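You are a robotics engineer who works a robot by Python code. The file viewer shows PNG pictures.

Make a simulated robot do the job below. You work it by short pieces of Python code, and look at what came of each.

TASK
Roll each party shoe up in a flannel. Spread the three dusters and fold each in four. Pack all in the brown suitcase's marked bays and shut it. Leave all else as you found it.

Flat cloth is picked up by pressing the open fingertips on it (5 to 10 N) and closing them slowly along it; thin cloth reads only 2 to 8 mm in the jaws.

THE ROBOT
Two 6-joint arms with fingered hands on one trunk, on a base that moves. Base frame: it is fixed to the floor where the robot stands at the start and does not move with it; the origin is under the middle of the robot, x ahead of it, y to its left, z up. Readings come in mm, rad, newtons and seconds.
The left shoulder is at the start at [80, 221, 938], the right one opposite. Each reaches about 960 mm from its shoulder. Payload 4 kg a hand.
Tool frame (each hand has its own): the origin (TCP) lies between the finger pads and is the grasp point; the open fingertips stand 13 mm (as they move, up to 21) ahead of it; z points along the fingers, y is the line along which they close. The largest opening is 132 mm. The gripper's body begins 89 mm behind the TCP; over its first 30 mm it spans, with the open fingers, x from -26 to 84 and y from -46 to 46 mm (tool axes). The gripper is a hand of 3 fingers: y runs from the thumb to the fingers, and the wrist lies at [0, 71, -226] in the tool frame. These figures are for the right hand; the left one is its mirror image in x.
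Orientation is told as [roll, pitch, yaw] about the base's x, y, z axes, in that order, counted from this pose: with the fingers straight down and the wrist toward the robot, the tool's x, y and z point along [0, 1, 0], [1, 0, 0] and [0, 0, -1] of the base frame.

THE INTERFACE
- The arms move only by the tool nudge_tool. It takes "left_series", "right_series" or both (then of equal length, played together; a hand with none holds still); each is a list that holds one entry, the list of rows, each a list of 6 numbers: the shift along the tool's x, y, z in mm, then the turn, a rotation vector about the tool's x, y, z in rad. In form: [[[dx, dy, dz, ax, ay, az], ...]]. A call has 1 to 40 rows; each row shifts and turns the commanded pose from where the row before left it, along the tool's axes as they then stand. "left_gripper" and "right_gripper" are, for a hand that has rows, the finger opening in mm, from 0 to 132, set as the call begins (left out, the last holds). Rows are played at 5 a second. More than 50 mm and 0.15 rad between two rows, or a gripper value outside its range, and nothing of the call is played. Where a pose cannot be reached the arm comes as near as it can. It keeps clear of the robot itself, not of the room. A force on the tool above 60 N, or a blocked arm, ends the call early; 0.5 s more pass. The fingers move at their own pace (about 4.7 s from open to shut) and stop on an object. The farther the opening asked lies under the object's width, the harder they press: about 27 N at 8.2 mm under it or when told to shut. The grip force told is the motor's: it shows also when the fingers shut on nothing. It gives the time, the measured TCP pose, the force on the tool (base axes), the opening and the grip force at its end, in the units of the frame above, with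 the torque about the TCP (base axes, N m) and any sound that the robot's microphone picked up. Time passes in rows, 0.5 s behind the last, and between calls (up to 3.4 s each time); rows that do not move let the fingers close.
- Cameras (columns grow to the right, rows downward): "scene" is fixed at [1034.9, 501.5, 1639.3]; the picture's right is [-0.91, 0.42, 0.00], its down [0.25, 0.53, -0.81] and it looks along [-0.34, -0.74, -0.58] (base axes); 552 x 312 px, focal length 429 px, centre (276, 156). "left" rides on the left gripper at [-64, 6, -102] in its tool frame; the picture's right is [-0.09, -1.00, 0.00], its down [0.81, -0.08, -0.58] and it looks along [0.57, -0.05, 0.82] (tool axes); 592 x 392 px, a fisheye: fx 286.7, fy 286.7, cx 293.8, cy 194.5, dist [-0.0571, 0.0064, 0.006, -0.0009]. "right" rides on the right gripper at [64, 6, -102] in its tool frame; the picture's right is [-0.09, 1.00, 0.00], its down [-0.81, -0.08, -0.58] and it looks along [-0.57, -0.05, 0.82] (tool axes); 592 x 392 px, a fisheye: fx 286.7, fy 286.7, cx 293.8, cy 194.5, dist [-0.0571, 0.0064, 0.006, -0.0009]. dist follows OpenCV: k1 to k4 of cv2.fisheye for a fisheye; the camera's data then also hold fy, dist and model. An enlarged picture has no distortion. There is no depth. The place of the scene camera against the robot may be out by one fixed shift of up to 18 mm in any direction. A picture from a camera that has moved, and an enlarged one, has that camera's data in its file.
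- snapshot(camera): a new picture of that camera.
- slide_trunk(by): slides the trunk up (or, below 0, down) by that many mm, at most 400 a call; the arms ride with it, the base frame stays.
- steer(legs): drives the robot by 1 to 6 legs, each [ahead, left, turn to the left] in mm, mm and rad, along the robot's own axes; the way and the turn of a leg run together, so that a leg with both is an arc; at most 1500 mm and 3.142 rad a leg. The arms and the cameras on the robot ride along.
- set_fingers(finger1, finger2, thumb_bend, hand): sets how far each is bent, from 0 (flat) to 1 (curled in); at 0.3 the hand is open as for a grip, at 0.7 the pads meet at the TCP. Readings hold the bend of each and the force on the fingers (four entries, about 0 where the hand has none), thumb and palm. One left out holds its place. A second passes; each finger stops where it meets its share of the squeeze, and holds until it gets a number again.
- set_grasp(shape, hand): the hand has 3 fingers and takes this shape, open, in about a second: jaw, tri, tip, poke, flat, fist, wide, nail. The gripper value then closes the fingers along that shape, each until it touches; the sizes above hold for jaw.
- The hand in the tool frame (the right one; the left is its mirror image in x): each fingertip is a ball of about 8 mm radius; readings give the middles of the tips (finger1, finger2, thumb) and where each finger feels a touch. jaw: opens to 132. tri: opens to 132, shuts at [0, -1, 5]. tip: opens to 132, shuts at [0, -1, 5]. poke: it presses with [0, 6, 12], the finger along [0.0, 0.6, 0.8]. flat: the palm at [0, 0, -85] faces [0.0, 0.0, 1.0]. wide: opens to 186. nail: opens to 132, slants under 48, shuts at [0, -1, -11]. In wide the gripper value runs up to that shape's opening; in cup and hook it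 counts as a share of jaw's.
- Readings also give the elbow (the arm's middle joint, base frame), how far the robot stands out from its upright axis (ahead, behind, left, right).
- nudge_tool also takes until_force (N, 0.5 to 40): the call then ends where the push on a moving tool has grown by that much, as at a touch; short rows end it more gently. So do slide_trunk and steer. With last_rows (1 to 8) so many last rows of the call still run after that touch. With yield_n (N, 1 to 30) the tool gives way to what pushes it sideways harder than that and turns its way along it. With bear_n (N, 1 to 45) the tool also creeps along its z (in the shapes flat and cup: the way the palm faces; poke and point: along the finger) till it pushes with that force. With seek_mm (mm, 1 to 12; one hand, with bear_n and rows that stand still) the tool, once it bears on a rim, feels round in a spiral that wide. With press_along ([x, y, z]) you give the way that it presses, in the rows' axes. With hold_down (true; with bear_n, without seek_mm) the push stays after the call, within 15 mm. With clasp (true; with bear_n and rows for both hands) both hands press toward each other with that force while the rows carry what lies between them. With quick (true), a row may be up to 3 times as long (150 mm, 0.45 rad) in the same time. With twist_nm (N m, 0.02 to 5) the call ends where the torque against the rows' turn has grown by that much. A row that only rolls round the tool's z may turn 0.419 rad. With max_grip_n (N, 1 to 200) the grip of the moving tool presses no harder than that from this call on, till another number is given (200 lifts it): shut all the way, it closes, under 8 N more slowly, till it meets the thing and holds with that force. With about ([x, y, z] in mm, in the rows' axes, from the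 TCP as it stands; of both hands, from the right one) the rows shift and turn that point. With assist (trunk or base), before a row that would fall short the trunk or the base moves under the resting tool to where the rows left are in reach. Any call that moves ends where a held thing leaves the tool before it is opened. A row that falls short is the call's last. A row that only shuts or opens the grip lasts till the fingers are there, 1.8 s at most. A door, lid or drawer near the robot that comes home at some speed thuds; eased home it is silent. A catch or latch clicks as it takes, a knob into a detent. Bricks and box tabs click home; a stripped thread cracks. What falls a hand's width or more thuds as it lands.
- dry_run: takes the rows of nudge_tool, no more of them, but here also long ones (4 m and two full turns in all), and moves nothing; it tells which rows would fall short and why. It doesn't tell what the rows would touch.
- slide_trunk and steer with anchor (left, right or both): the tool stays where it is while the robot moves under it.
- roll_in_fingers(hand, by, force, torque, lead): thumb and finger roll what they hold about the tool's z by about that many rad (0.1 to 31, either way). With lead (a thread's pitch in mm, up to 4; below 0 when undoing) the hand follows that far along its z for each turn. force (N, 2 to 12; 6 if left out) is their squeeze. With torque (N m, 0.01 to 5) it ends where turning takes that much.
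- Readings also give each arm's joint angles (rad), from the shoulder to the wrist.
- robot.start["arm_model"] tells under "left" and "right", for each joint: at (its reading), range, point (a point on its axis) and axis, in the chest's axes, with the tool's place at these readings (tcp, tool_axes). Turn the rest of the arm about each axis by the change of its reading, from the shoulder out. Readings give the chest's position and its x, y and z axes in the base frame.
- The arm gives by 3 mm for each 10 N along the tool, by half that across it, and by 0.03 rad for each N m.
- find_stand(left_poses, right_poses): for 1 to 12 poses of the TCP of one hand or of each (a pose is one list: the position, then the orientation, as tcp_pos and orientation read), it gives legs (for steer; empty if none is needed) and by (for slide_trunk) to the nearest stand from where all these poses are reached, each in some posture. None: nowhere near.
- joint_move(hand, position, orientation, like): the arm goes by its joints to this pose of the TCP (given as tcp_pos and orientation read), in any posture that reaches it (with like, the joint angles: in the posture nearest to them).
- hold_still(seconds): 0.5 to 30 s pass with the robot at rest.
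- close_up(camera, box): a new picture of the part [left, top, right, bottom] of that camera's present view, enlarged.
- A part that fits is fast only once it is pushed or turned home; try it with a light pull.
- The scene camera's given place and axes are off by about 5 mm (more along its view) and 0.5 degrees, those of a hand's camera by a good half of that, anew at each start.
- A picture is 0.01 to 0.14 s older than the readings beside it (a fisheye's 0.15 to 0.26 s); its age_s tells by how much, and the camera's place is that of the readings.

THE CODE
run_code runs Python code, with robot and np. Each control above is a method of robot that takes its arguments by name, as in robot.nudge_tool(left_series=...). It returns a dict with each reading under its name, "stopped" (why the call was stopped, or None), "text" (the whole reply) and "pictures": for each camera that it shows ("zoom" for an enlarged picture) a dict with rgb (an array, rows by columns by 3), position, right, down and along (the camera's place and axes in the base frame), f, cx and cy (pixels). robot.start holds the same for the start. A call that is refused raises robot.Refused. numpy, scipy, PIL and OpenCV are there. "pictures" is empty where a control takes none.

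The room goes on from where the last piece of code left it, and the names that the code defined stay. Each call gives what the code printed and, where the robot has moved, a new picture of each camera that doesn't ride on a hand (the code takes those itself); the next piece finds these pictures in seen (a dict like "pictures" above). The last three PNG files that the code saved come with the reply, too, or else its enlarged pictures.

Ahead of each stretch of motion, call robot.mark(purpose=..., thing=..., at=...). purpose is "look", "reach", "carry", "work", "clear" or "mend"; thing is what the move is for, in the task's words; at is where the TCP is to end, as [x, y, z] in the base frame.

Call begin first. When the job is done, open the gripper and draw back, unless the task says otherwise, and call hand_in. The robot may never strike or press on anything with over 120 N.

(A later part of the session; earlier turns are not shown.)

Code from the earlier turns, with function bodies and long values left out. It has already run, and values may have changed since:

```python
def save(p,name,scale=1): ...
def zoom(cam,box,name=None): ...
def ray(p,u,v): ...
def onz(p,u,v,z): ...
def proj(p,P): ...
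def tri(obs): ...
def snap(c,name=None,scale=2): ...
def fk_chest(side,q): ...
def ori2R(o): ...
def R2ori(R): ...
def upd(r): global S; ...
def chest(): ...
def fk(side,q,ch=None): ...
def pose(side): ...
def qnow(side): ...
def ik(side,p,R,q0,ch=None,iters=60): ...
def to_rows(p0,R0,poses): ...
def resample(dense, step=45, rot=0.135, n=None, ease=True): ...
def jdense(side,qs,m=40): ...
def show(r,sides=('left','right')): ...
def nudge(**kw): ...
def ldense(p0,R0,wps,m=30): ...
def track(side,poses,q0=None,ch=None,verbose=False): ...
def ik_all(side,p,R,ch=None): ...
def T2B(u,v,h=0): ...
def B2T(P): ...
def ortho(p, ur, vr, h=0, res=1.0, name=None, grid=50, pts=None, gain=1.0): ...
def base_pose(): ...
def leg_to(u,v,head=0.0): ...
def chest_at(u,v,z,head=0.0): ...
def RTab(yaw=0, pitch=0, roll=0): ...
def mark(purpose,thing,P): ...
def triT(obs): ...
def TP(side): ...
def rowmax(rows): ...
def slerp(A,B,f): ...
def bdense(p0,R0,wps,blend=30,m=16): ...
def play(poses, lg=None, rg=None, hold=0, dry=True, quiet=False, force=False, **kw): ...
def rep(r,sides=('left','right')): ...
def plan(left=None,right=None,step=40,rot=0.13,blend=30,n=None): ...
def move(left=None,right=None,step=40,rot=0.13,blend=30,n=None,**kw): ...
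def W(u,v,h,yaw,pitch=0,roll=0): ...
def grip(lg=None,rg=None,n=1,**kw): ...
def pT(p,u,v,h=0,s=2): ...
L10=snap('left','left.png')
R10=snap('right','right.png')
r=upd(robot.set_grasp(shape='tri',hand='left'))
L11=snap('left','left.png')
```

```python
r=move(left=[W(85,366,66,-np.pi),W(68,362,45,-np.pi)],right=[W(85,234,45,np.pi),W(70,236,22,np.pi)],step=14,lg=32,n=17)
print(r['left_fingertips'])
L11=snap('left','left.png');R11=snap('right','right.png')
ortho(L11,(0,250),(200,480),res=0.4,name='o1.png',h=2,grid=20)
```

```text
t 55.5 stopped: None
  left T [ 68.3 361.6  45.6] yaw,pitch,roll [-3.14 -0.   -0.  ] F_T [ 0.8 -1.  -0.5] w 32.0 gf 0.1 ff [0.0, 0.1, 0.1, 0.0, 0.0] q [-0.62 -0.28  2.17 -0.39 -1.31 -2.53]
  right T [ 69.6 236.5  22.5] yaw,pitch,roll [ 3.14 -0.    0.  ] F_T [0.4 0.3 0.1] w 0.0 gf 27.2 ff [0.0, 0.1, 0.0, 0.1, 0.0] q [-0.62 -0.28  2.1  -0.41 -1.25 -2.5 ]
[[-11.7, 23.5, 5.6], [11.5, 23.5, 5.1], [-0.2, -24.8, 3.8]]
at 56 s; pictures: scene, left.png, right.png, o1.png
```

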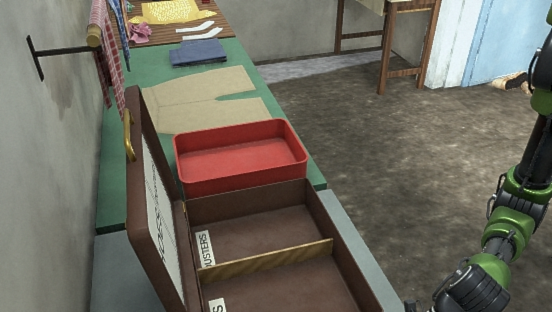

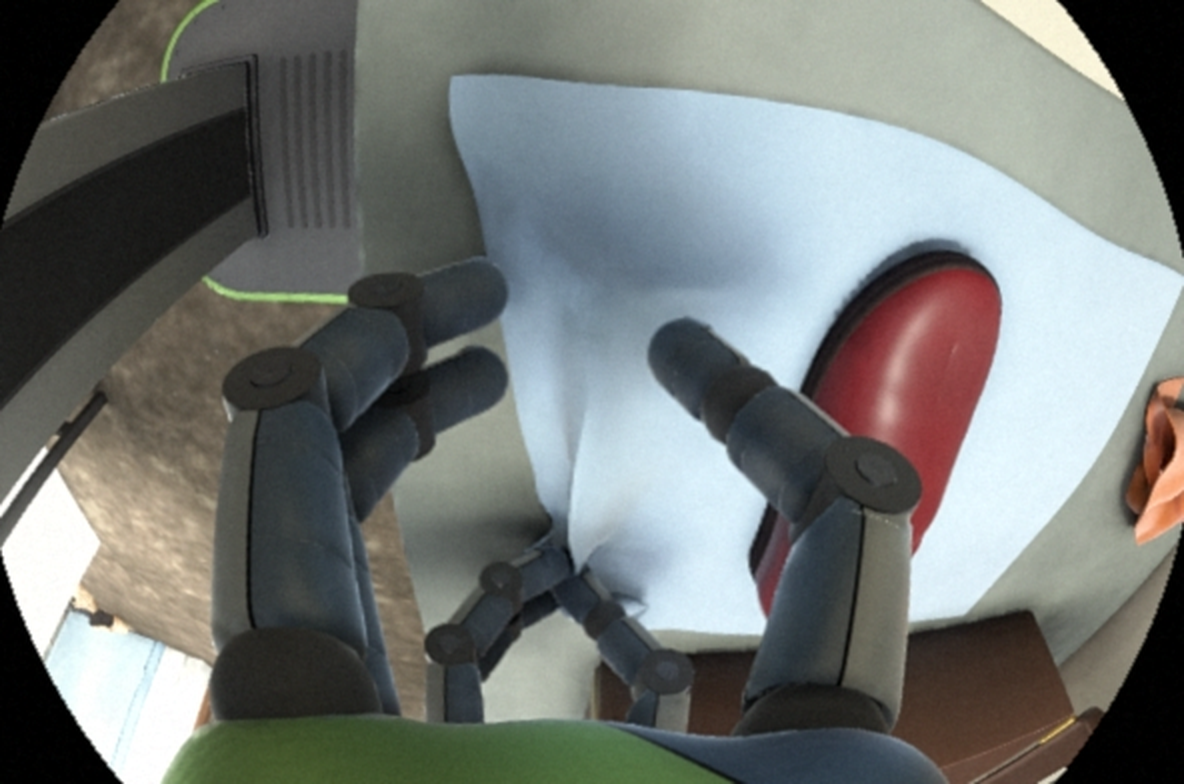

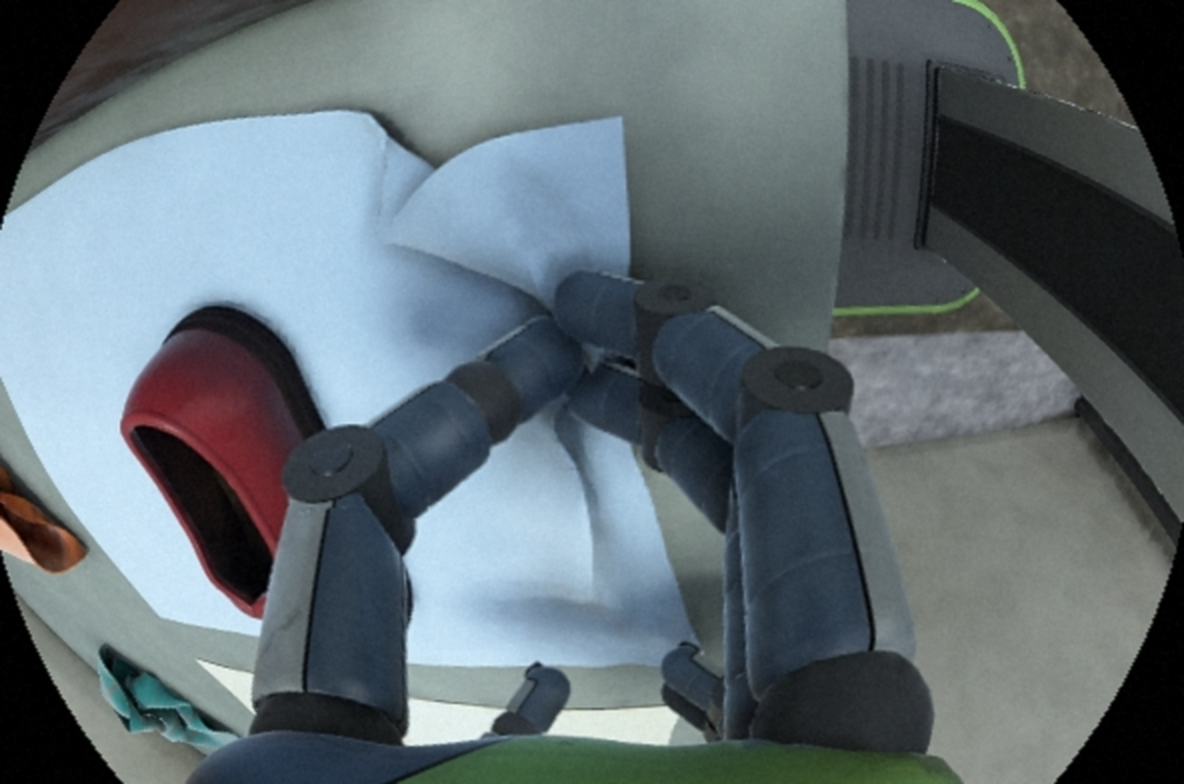

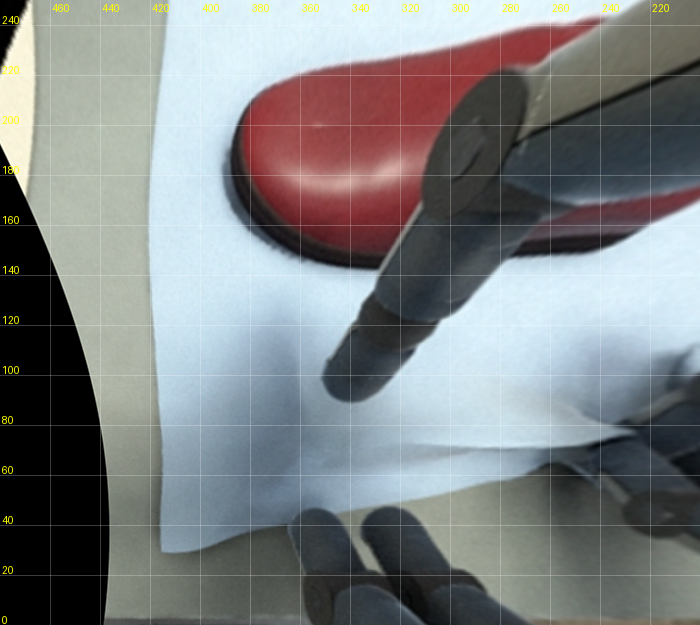

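```python
r=move(left=[W(68,366,17,-np.pi)],step=10)
r=grip(lg=32,n=5,bear_n=6)
rows=[[0,-2.4,0,0,0,0]]*6+[[0]*6]*3
r=nudge(left_series=[rows],left_gripper=0,bear_n=6,max_grip_n=12); rep(r); print(r['left_fingertips'],r['left_bend'],r['right_bend'])
L11=snap('left','left.png');R11=snap('right','right.png')
```

```text
t 56.9 stopped: None
  left T [ 67.5 366.1  16.3] yaw,pitch,roll [-3.14  0.    0.  ] F_T [ 0.4 -1.4 -0.5] w 32.0 gf 0.1 ff [0.0, 0.1, 0.0, 0.1, 0.1] q [-0.61 -0.3   2.1  -0.41 -1.23 -2.5 ]
t 58.2 stopped: None
  left T [ 67.6 366.1  14.8] yaw,pitch,roll [-3.14 -0.    0.  ] F_T [-0.2 -0.8  6.7] w 32.5 gf 0.1 ff [0.0, 0.0, 0.1, 0.0, 0.1] q [-0.61 -0.3   2.09 -0.41 -1.22 -2.5 ]
  > left_mean force: [-0.37, -0.83, 5.16]
  > right_mean force: [0.55, 0.17, 0.04]
t 60.6 stopped: None
  left T [ 82.9 365.3  15.6] yaw,pitch,roll [-3.14 -0.    0.  ] F_T [ 0.5 -0.4  7.2] w 0.0 gf 11.9 ff [0.1, 0.0, 0.0, 0.0, 0.0] q [-0.58 -0.26  2.07 -0.39 -1.22 -2.53]
  right T [ 69.2 236.4  22.4] yaw,pitch,roll [ 3.14 -0.    0.  ] F_T [0.4 0.4 0.1] w 0.0 gf 27.2 ff [0.0, 0.0, 0.1, 0.0, 0.1] q [-0.62 -0.28  2.1  -0.4  -1.25 -2.5 ]
  > left_mean force: [-0.56, -0.54, 8.24]
  > right_mean force: [0.65, 0.25, 0.01]
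[[-11.9, 3.3, 3.8], [12.2, 8.6, 6.0], [0.0, -5.0, 5.2]] [0.72, 0.69, 0.7] [0.72, 0.72, 0.71]
at 61 s; pictures: scene, left.png, right.png
```

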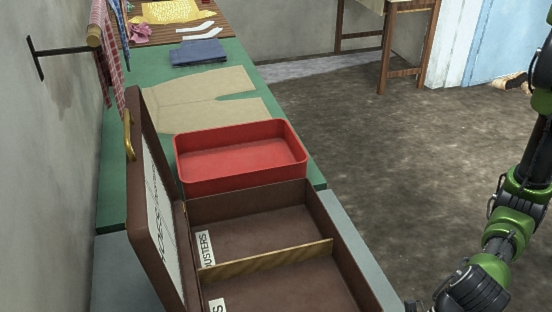

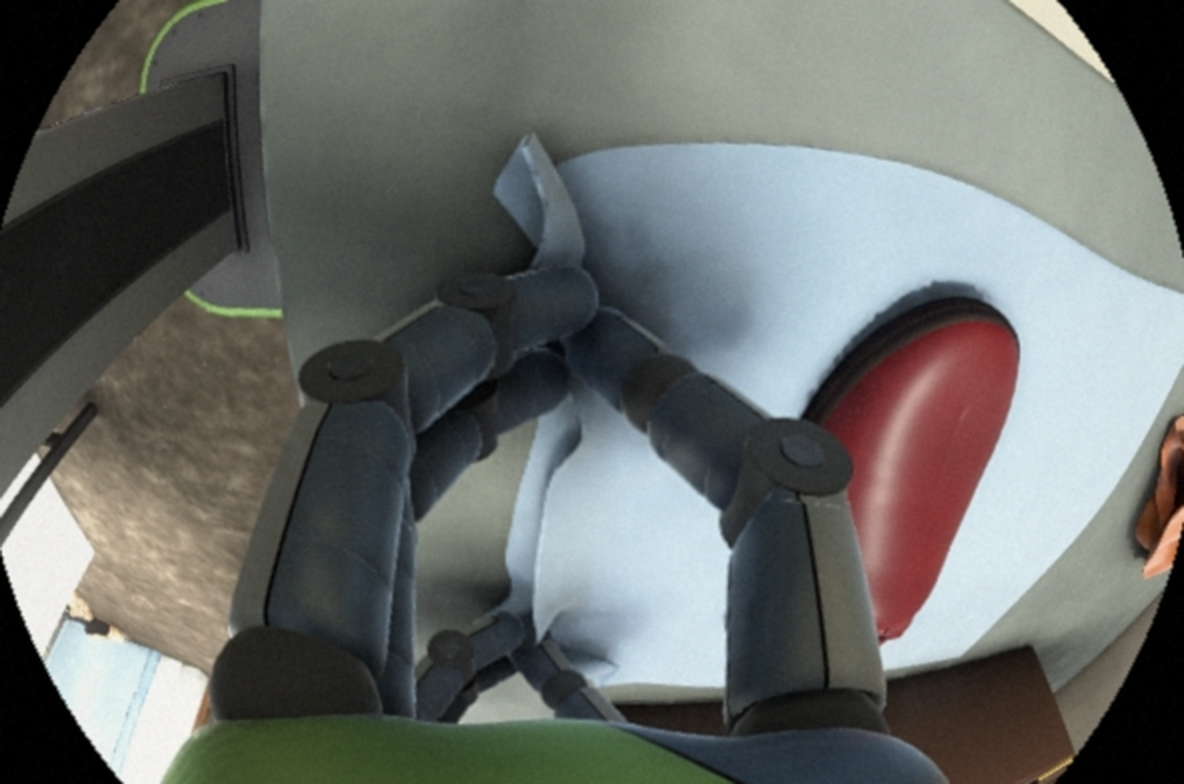

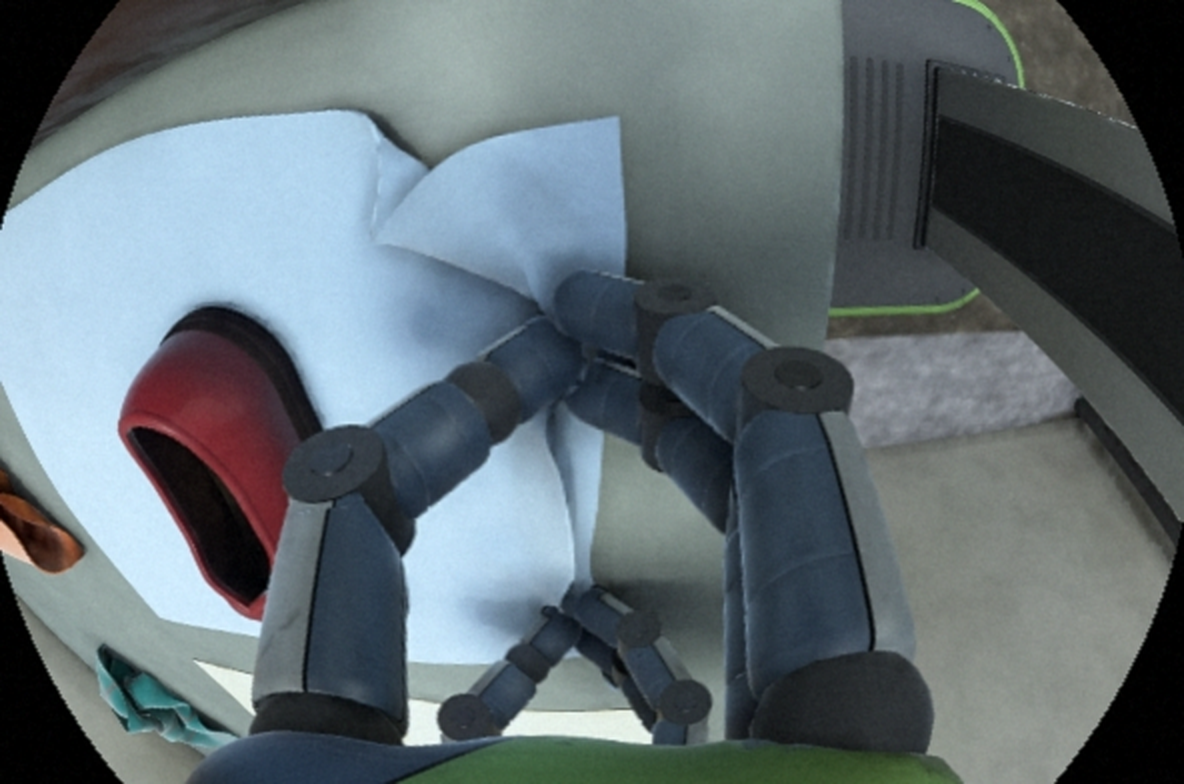

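```python
mark('work','blue flannel over the shoe',T2B(195,370,55))
r=move(left=[W(92,368,42,-np.pi),W(118,371,66,-np.pi),W(155,372,72,-np.pi),W(192,372,56,-np.pi)],
       right=[W(82,235,52,np.pi),W(115,234,80,np.pi),W(155,234,85,np.pi),W(192,234,68,np.pi)],step=16)
print(r['left_fingertips'],r['right_fingertips'])
L11=snap('left','left.png');R11=snap('right','right.png')
```

```text
t 63.4 stopped: None
  left T [191.5 371.8  53.6] yaw,pitch,roll [ 3.13  0.   -0.  ] F_T [-0.3 -3.5  0.2] w 0.0 gf 12.2 ff [0.1, 0.0, 0.1, 0.1, 0.0] q [-0.4   0.    1.92 -0.26 -1.28 -2.75]
  right T [192.4 235.   68.4] yaw,pitch,roll [-3.14  0.    0.  ] F_T [-0.6  3.1 -0.2] w 0.0 gf 26.7 ff [0.0, 0.0, 0.1, 0.0, 0.1] q [-0.43  0.03  1.94 -0.28 -1.33 -2.74]
[[-11.9, 3.3, 3.8], [12.1, 9.1, 6.2], [-0.5, -4.3, 4.7]] [[11.4, 4.4, 5.7], [-11.9, 3.7, 4.8], [-0.3, -7.0, 2.7]]
at 63 s; pictures: scene, left.png, right.png
```

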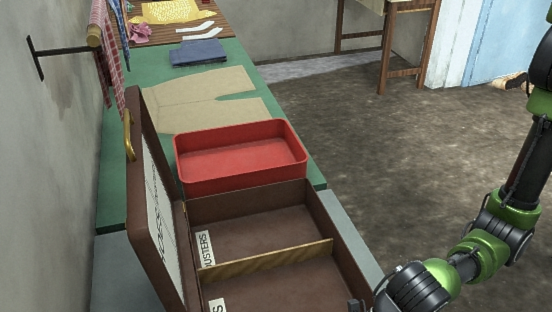

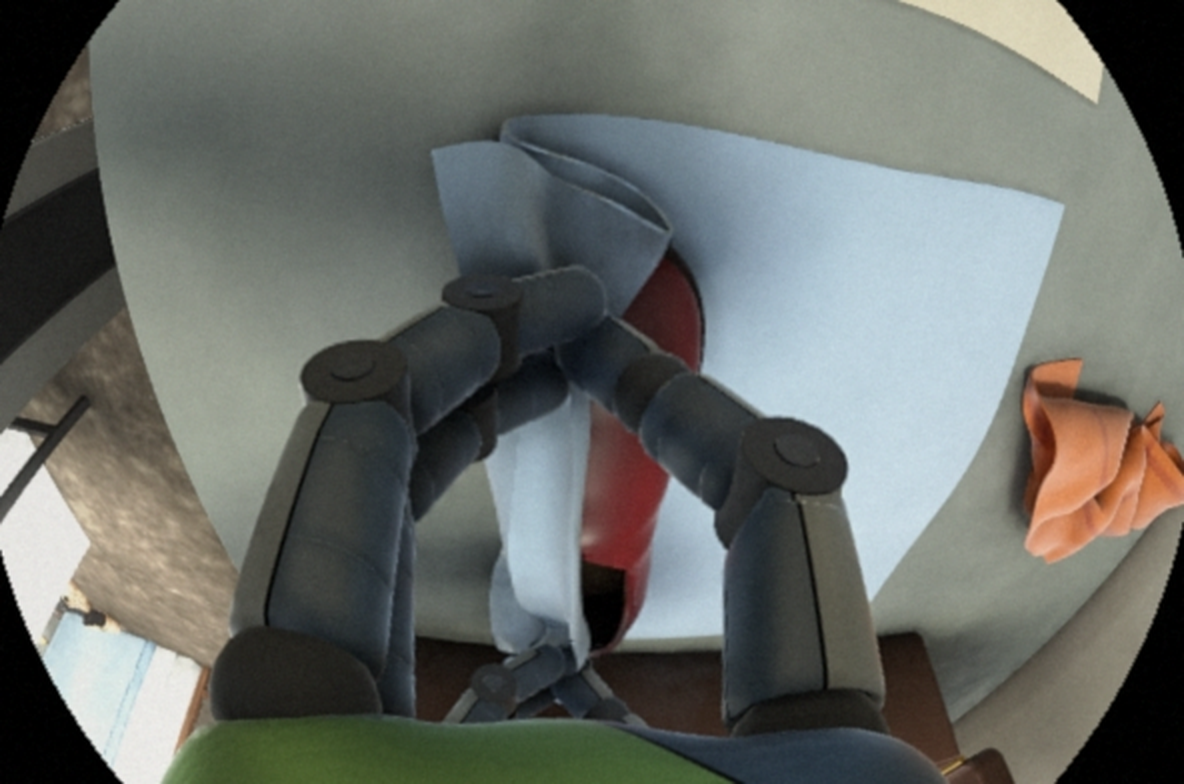

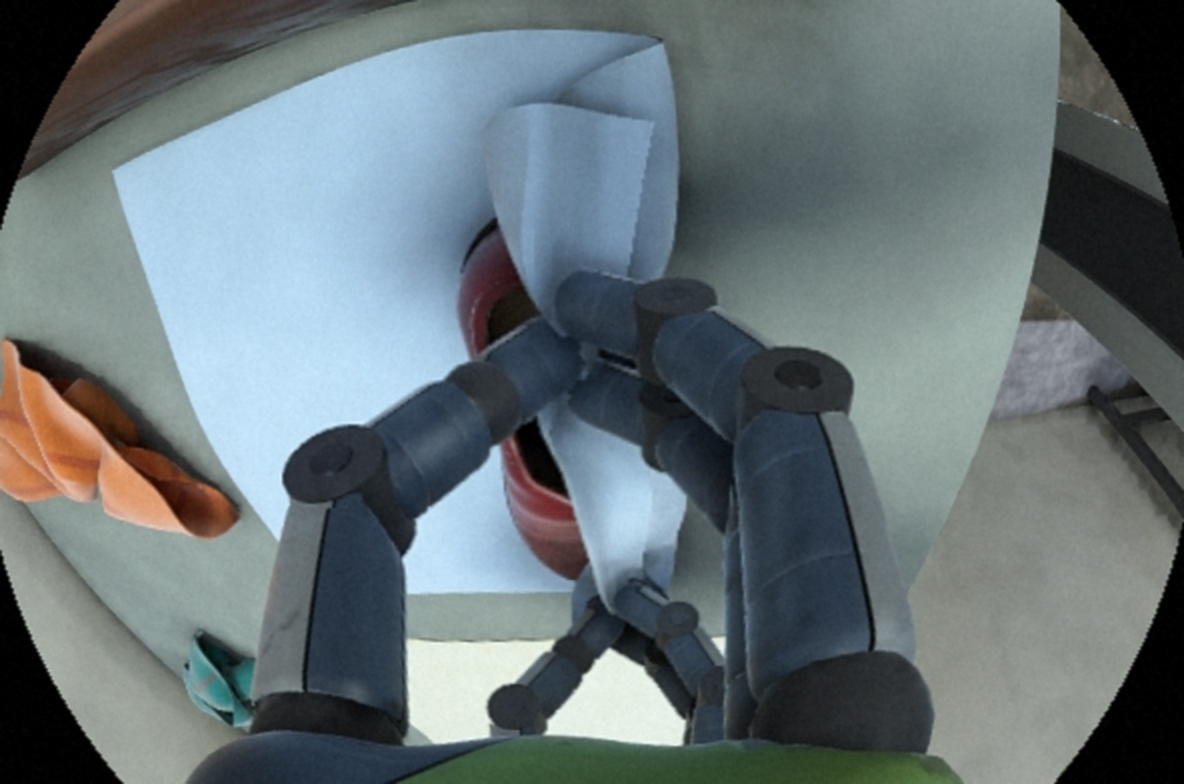

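```python
print([pT(L11,*x,6) for x in [(670,250),(697,290),(705,340)]],[pT(R11,*x,6) for x in [(495,220),(462,265)]])
print('far corners',pT(L11,1064,206,1),pT(R11,113,171,1),'fold',pT(L11,503,125,3),pT(R11,663,40,3))
print('throat',triT([(L11,610/2,568/2),(R11,560/2,495/2)]))
zoom('left',[190,30,390,230],'z1.png');zoom('right',[200,0,380,180],'z2.png')
```

```text
[array([214.4, 380.5,   6. ]), array([224.2, 368.9,   6. ]), array([229.7, 352.4,   6. ])] [array([218.3, 221.4,   6. ]), array([231.2, 234.9,   6. ])]
far corners [364.7 425.2   1. ] [372.7 167.6   1. ] fold [165.9 412.2   3. ] [164.2 170.8   3. ]
throat (array([205.5, 294.5,  48.8]), array([0.1, 0.1]))
at 63 s; pictures: z1.png, z2.png
```

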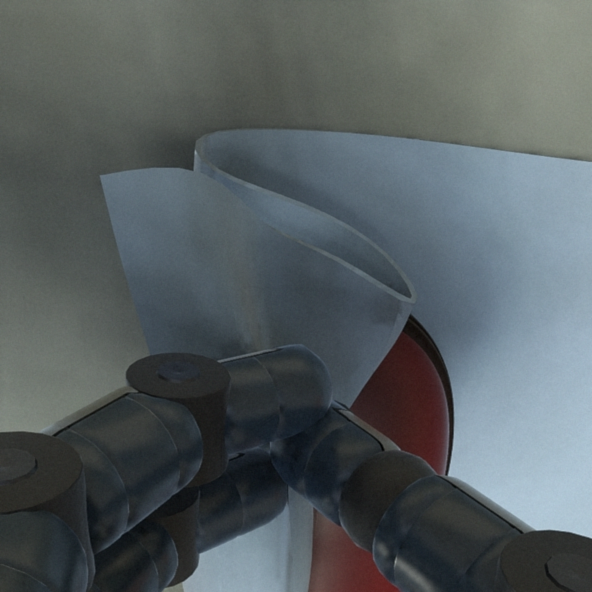

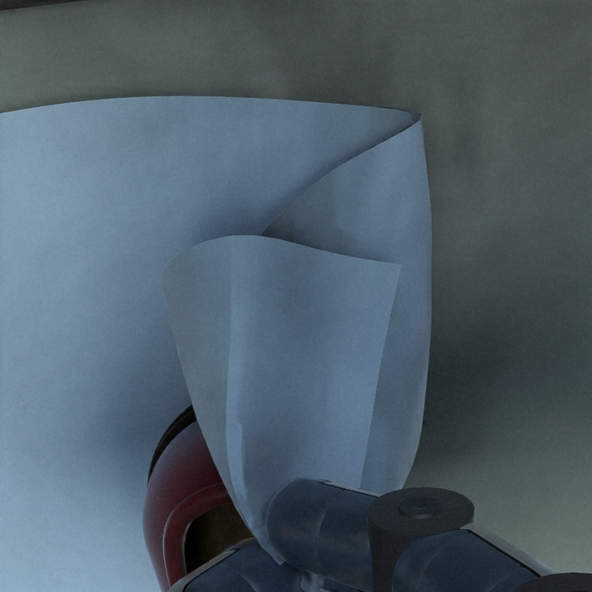

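```python
r=move(left=[W(200,369,45,-np.pi)],right=[W(202,236,64,np.pi)],step=6,n=2)
r=grip(lg=40,rg=40,n=4)
L11=snap('left','left.png');R11=snap('right','right.png')
```

```text
t 64.6 stopped: None
  left T [200.  368.9  44.5] yaw,pitch,roll [-3.14  0.   -0.  ] F_T [-0.3 -3.1  1.6] w 0.0 gf 11.7 ff [0.1, 0.0, 0.0, 0.0, 0.1] q [-0.4   0.02  1.87 -0.27 -1.25 -2.74]
  right T [201.5 235.4  63.9] yaw,pitch,roll [-3.14  0.    0.  ] F_T [-1.3  2.3  1.5] w 0.0 gf 27.1 ff [0.0, 0.0, 0.1, 0.0, 0.2] q [-0.42  0.05  1.91 -0.27 -1.31 -2.74]
t 66.2 stopped: None
  left T [199.9 369.3  43.6] yaw,pitch,roll [-3.14  0.   -0.  ] F_T [ 0.5 -1.1 -0.5] w 40.8 gf 0.1 ff [0.1, 0.0, 0.1, 0.1, 0.0] q [-0.4   0.02  1.87 -0.27 -1.25 -2.74]
  right T [201.5 235.1  63.2] yaw,pitch,roll [3.14 0.   0.  ] F_T [-0.1  0.5  0. ] w 41.0 gf 0.1 ff [0.1, 0.0, 0.1, 0.0, 0.1] q [-0.42  0.04  1.91 -0.27 -1.31 -2.74]
  > left_mean force: [-0.02, -1.53, 0.09]
  > right_mean force: [-0.35, 0.89, 0.26]
at 66 s; pictures: scene, left.png, right.png
```

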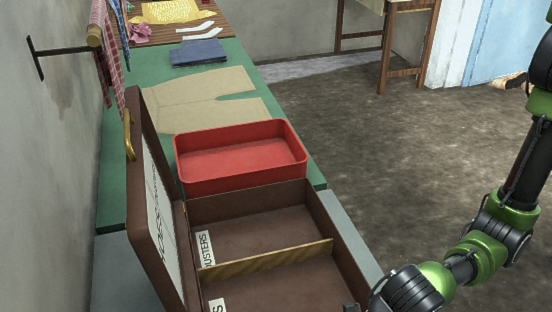

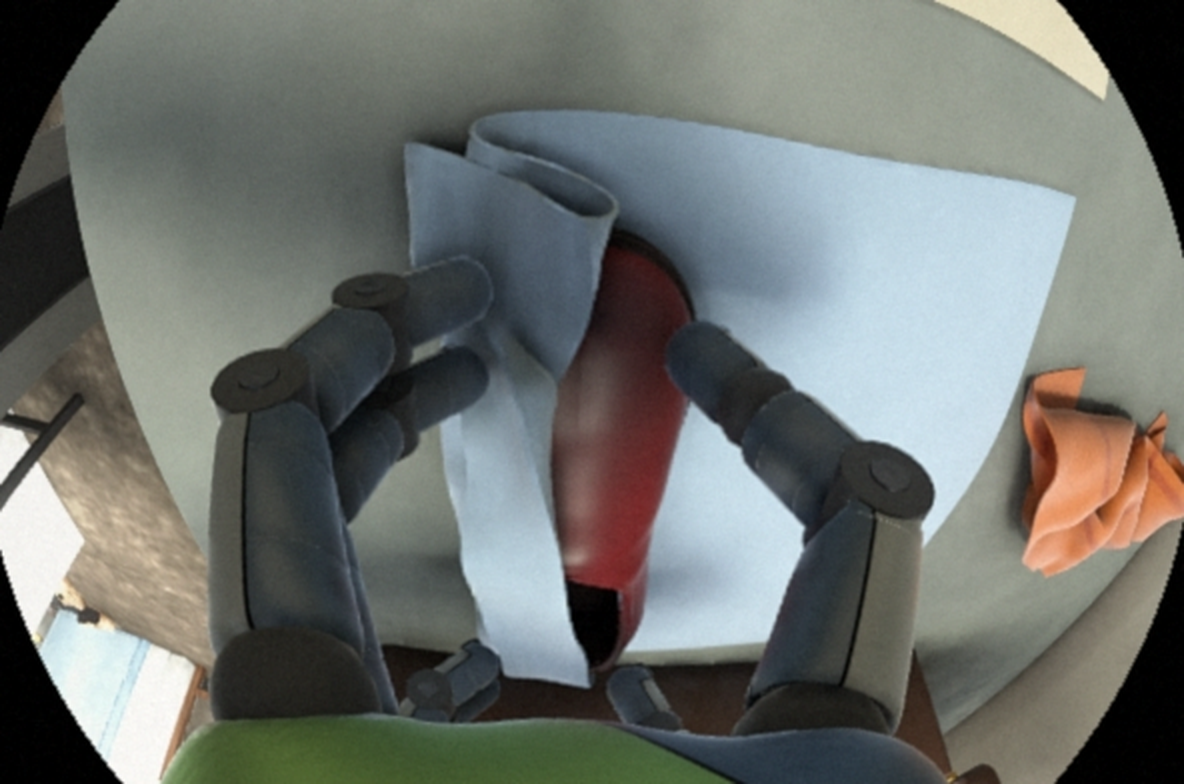

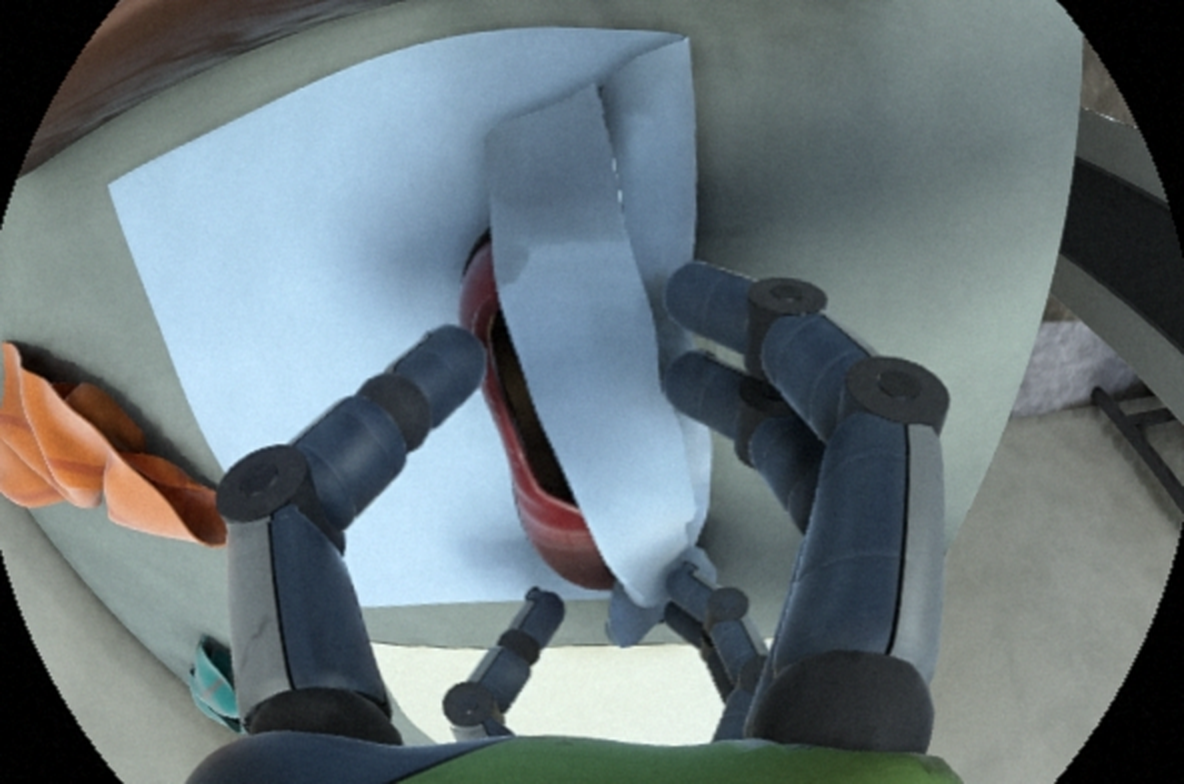

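```python
r=move(left=[W(204,366,39,-np.pi),W(225,366,42,-np.pi),W(245,366,42,-np.pi)],right=[W(205,238,60,np.pi),W(225,238,62,np.pi),W(245,238,62,np.pi)],step=7)
L11=snap('left','left.png');R11=snap('right','right.png')
```

```text
t 68.5 stopped: None
  left T [245.3 366.6  42.2] yaw,pitch,roll [-3.14  0.   -0.  ] F_T [-0.  -0.6 -1.1] w 40.6 gf 0.0 ff [0.0, 0.0, 0.0, 0.1, 0.0] q [-0.37  0.13  1.74 -0.25 -1.22 -2.77]
  right T [245.5 238.3  62.5] yaw,pitch,roll [3.14 0.   0.  ] F_T [-0.9  0.4  0.1] w 41.0 gf 0.1 ff [0.0, 0.1, 0.0, 0.0, 0.0] q [-0.38  0.15  1.77 -0.26 -1.27 -2.76]
at 69 s; pictures: scene, left.png, right.png
```

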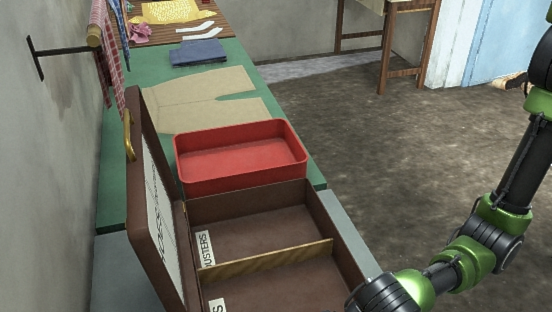

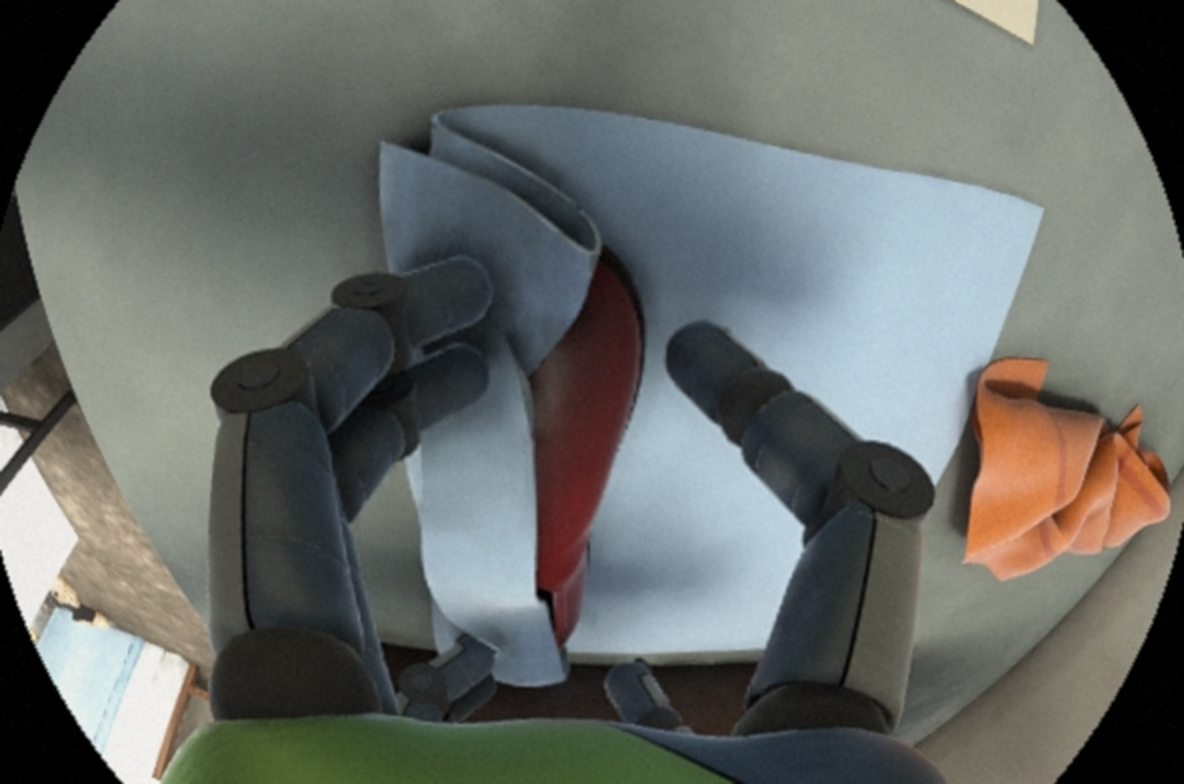

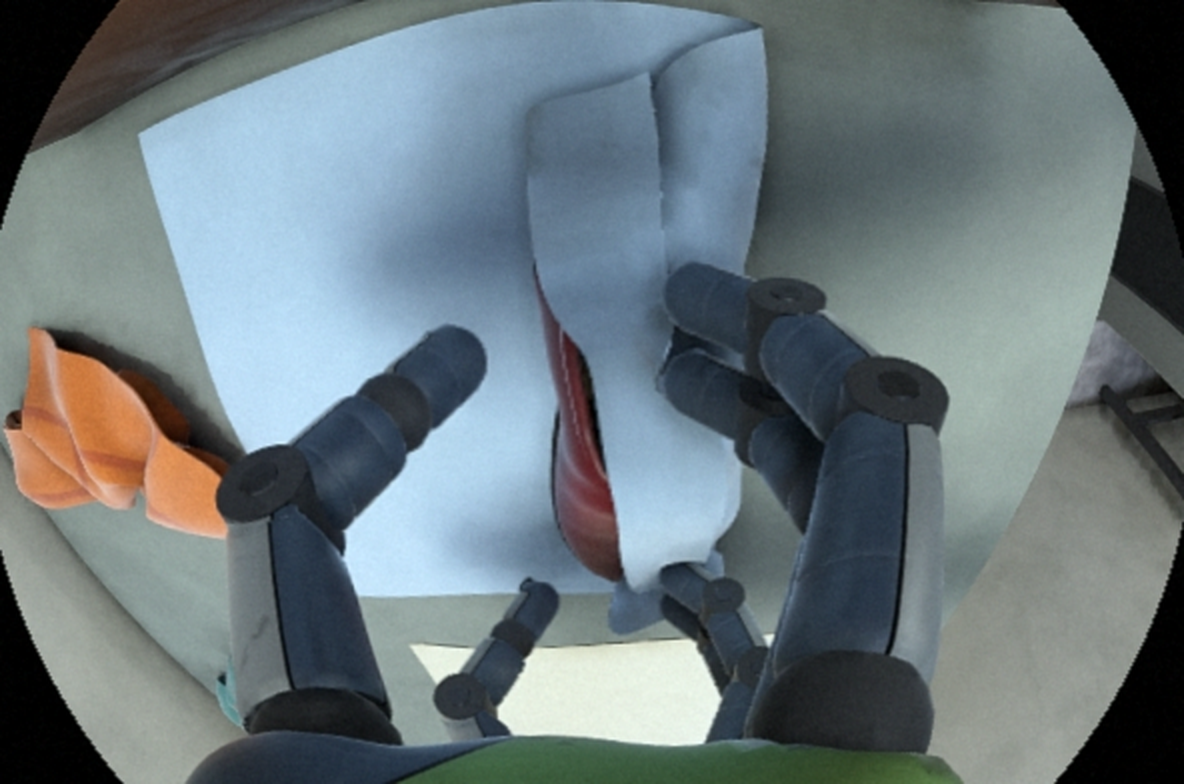

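```python
mark('mend','blue flannel, near flap',T2B(140,366,36))
r=move(left=[W(215,362,42,-np.pi),W(175,362,42,-np.pi),W(140,366,36,-np.pi)],right=[W(215,240,61,np.pi),W(175,240,60,np.pi),W(140,238,38,np.pi)],step=12)
L11=snap('left','left.png');R11=snap('right','right.png')
```

```text
t 72.8 stopped: None
  left T [139.7 365.5  35.9] yaw,pitch,roll [-3.14  0.   -0.  ] F_T [ 0.8 -1.1 -1. ] w 40.5 gf 0.1 ff [0.1, 0.0, 0.0, 0.1, 0.0] q [-0.48 -0.12  2.   -0.32 -1.26 -2.66]
  right T [139.3 236.9  38. ] yaw,pitch,roll [-3.13 -0.01 -0.01] F_T [-0.3  0.6  0. ] w 36.7 gf 0.0 ff [0.0, 0.0, 0.0, 0.0, 0.2] q [-0.51 -0.12  2.   -0.34 -1.26 -2.64]
at 73 s; pictures: scene, left.png, right.png
```

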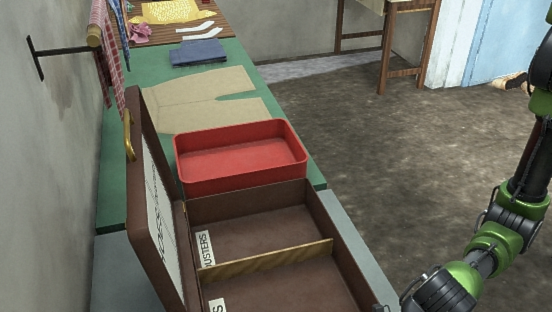

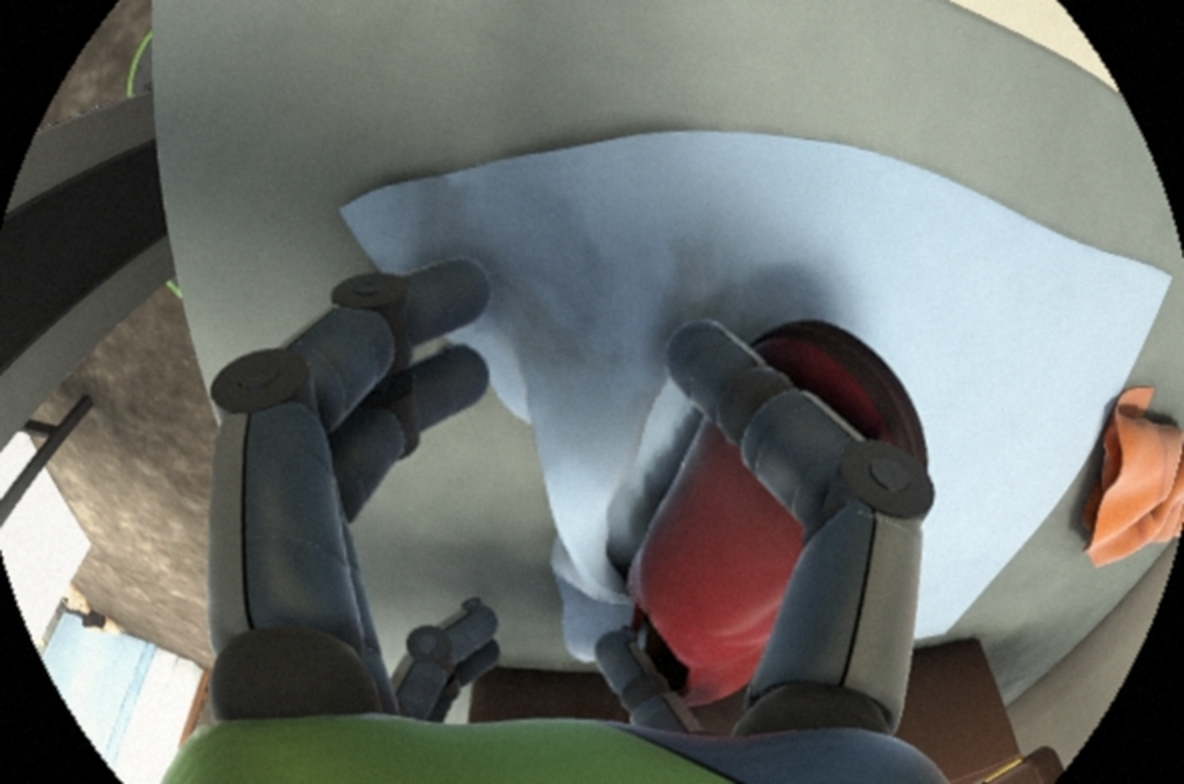

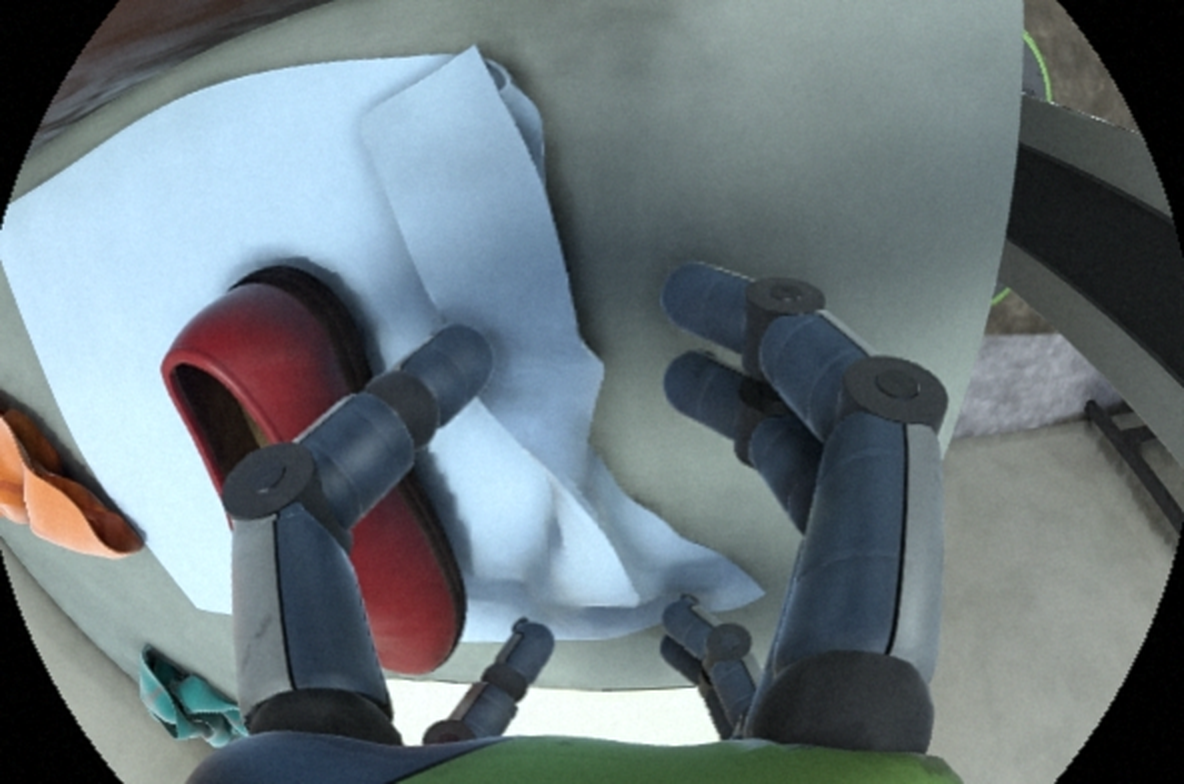

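```python
L12=snap('left','left.png');R12=snap('right','right.png')
ortho(L12,(0,420),(150,480),res=0.5,name='o1.png',h=2,grid=20)
```

```text
at 73 s; pictures: left.png, right.png, o1.png
```

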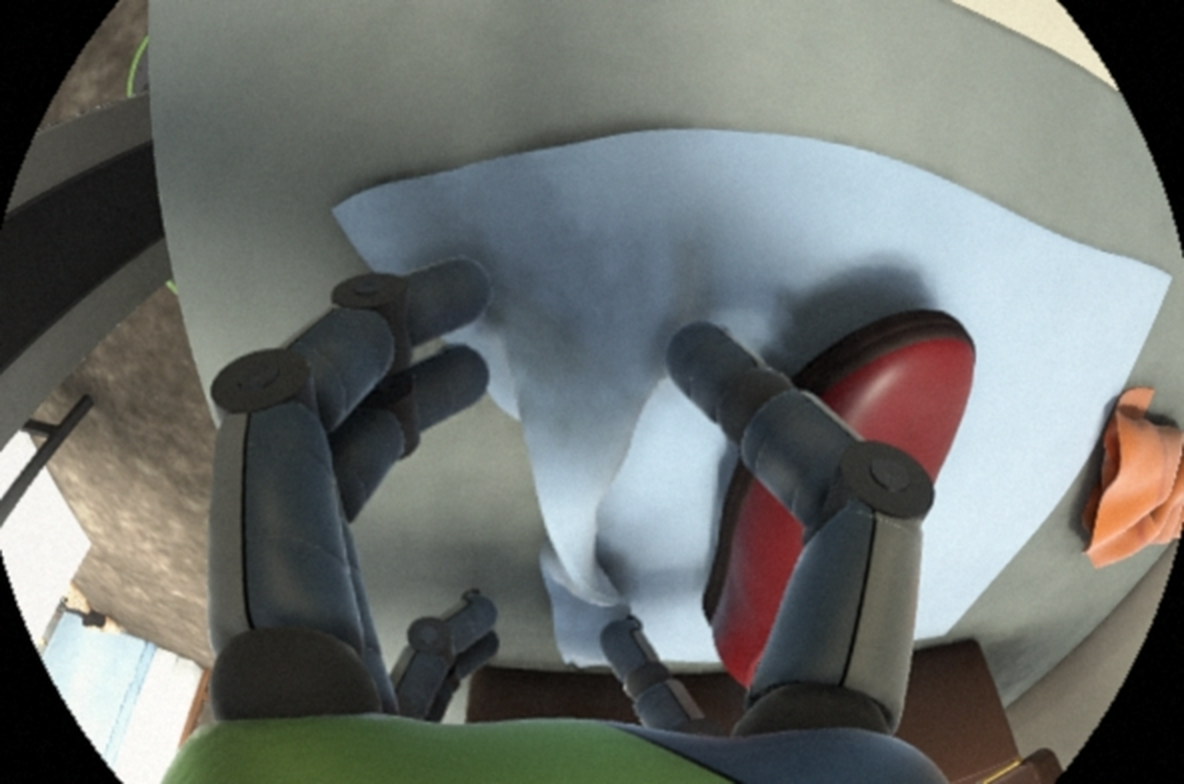

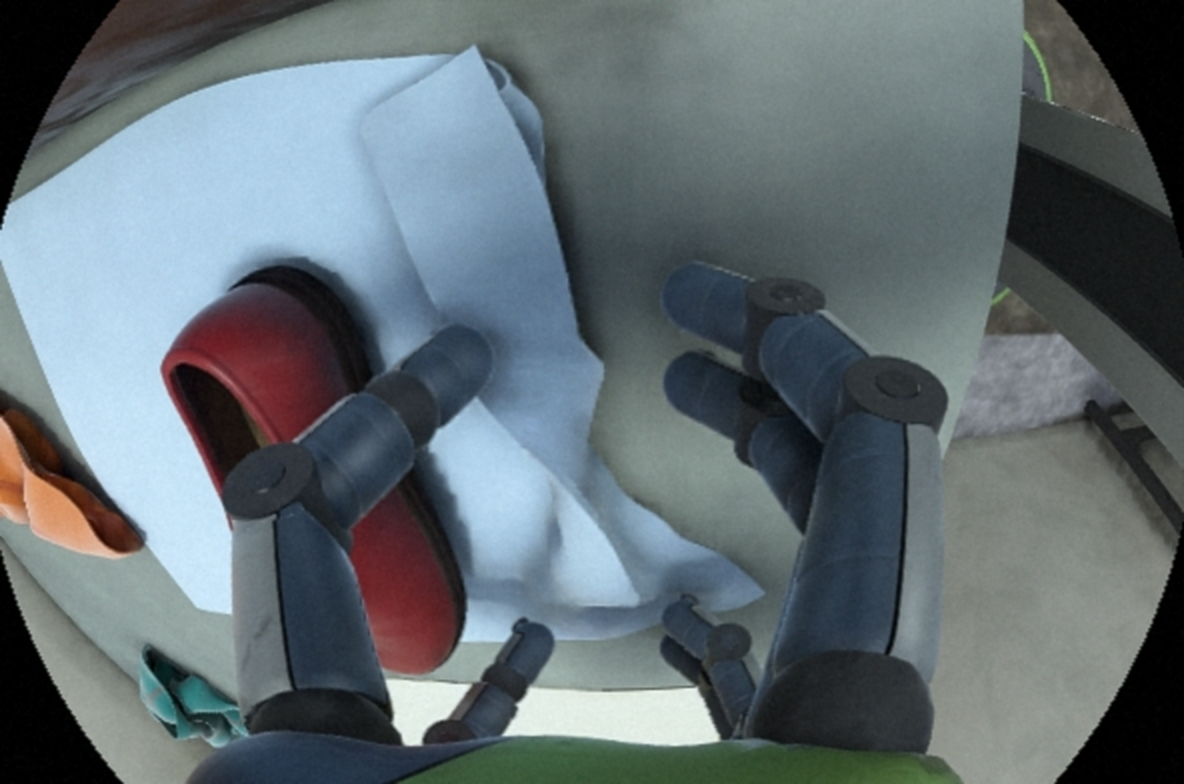

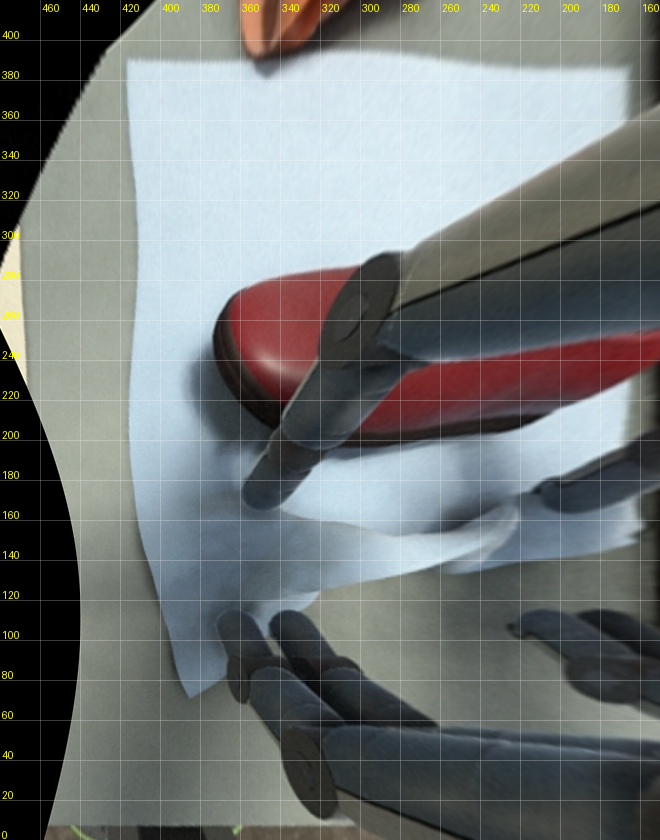

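```python
Za=zoom('right',[150,10,350,210],'z1.png');Zb=zoom('left',[230,215,350,335],'z2.png')
ortho(R12,(60,300),(140,440),res=0.35,name='o1.png',h=6,grid=20)
```

```text
at 73 s; pictures: z1.png, z2.png, o1.png
```

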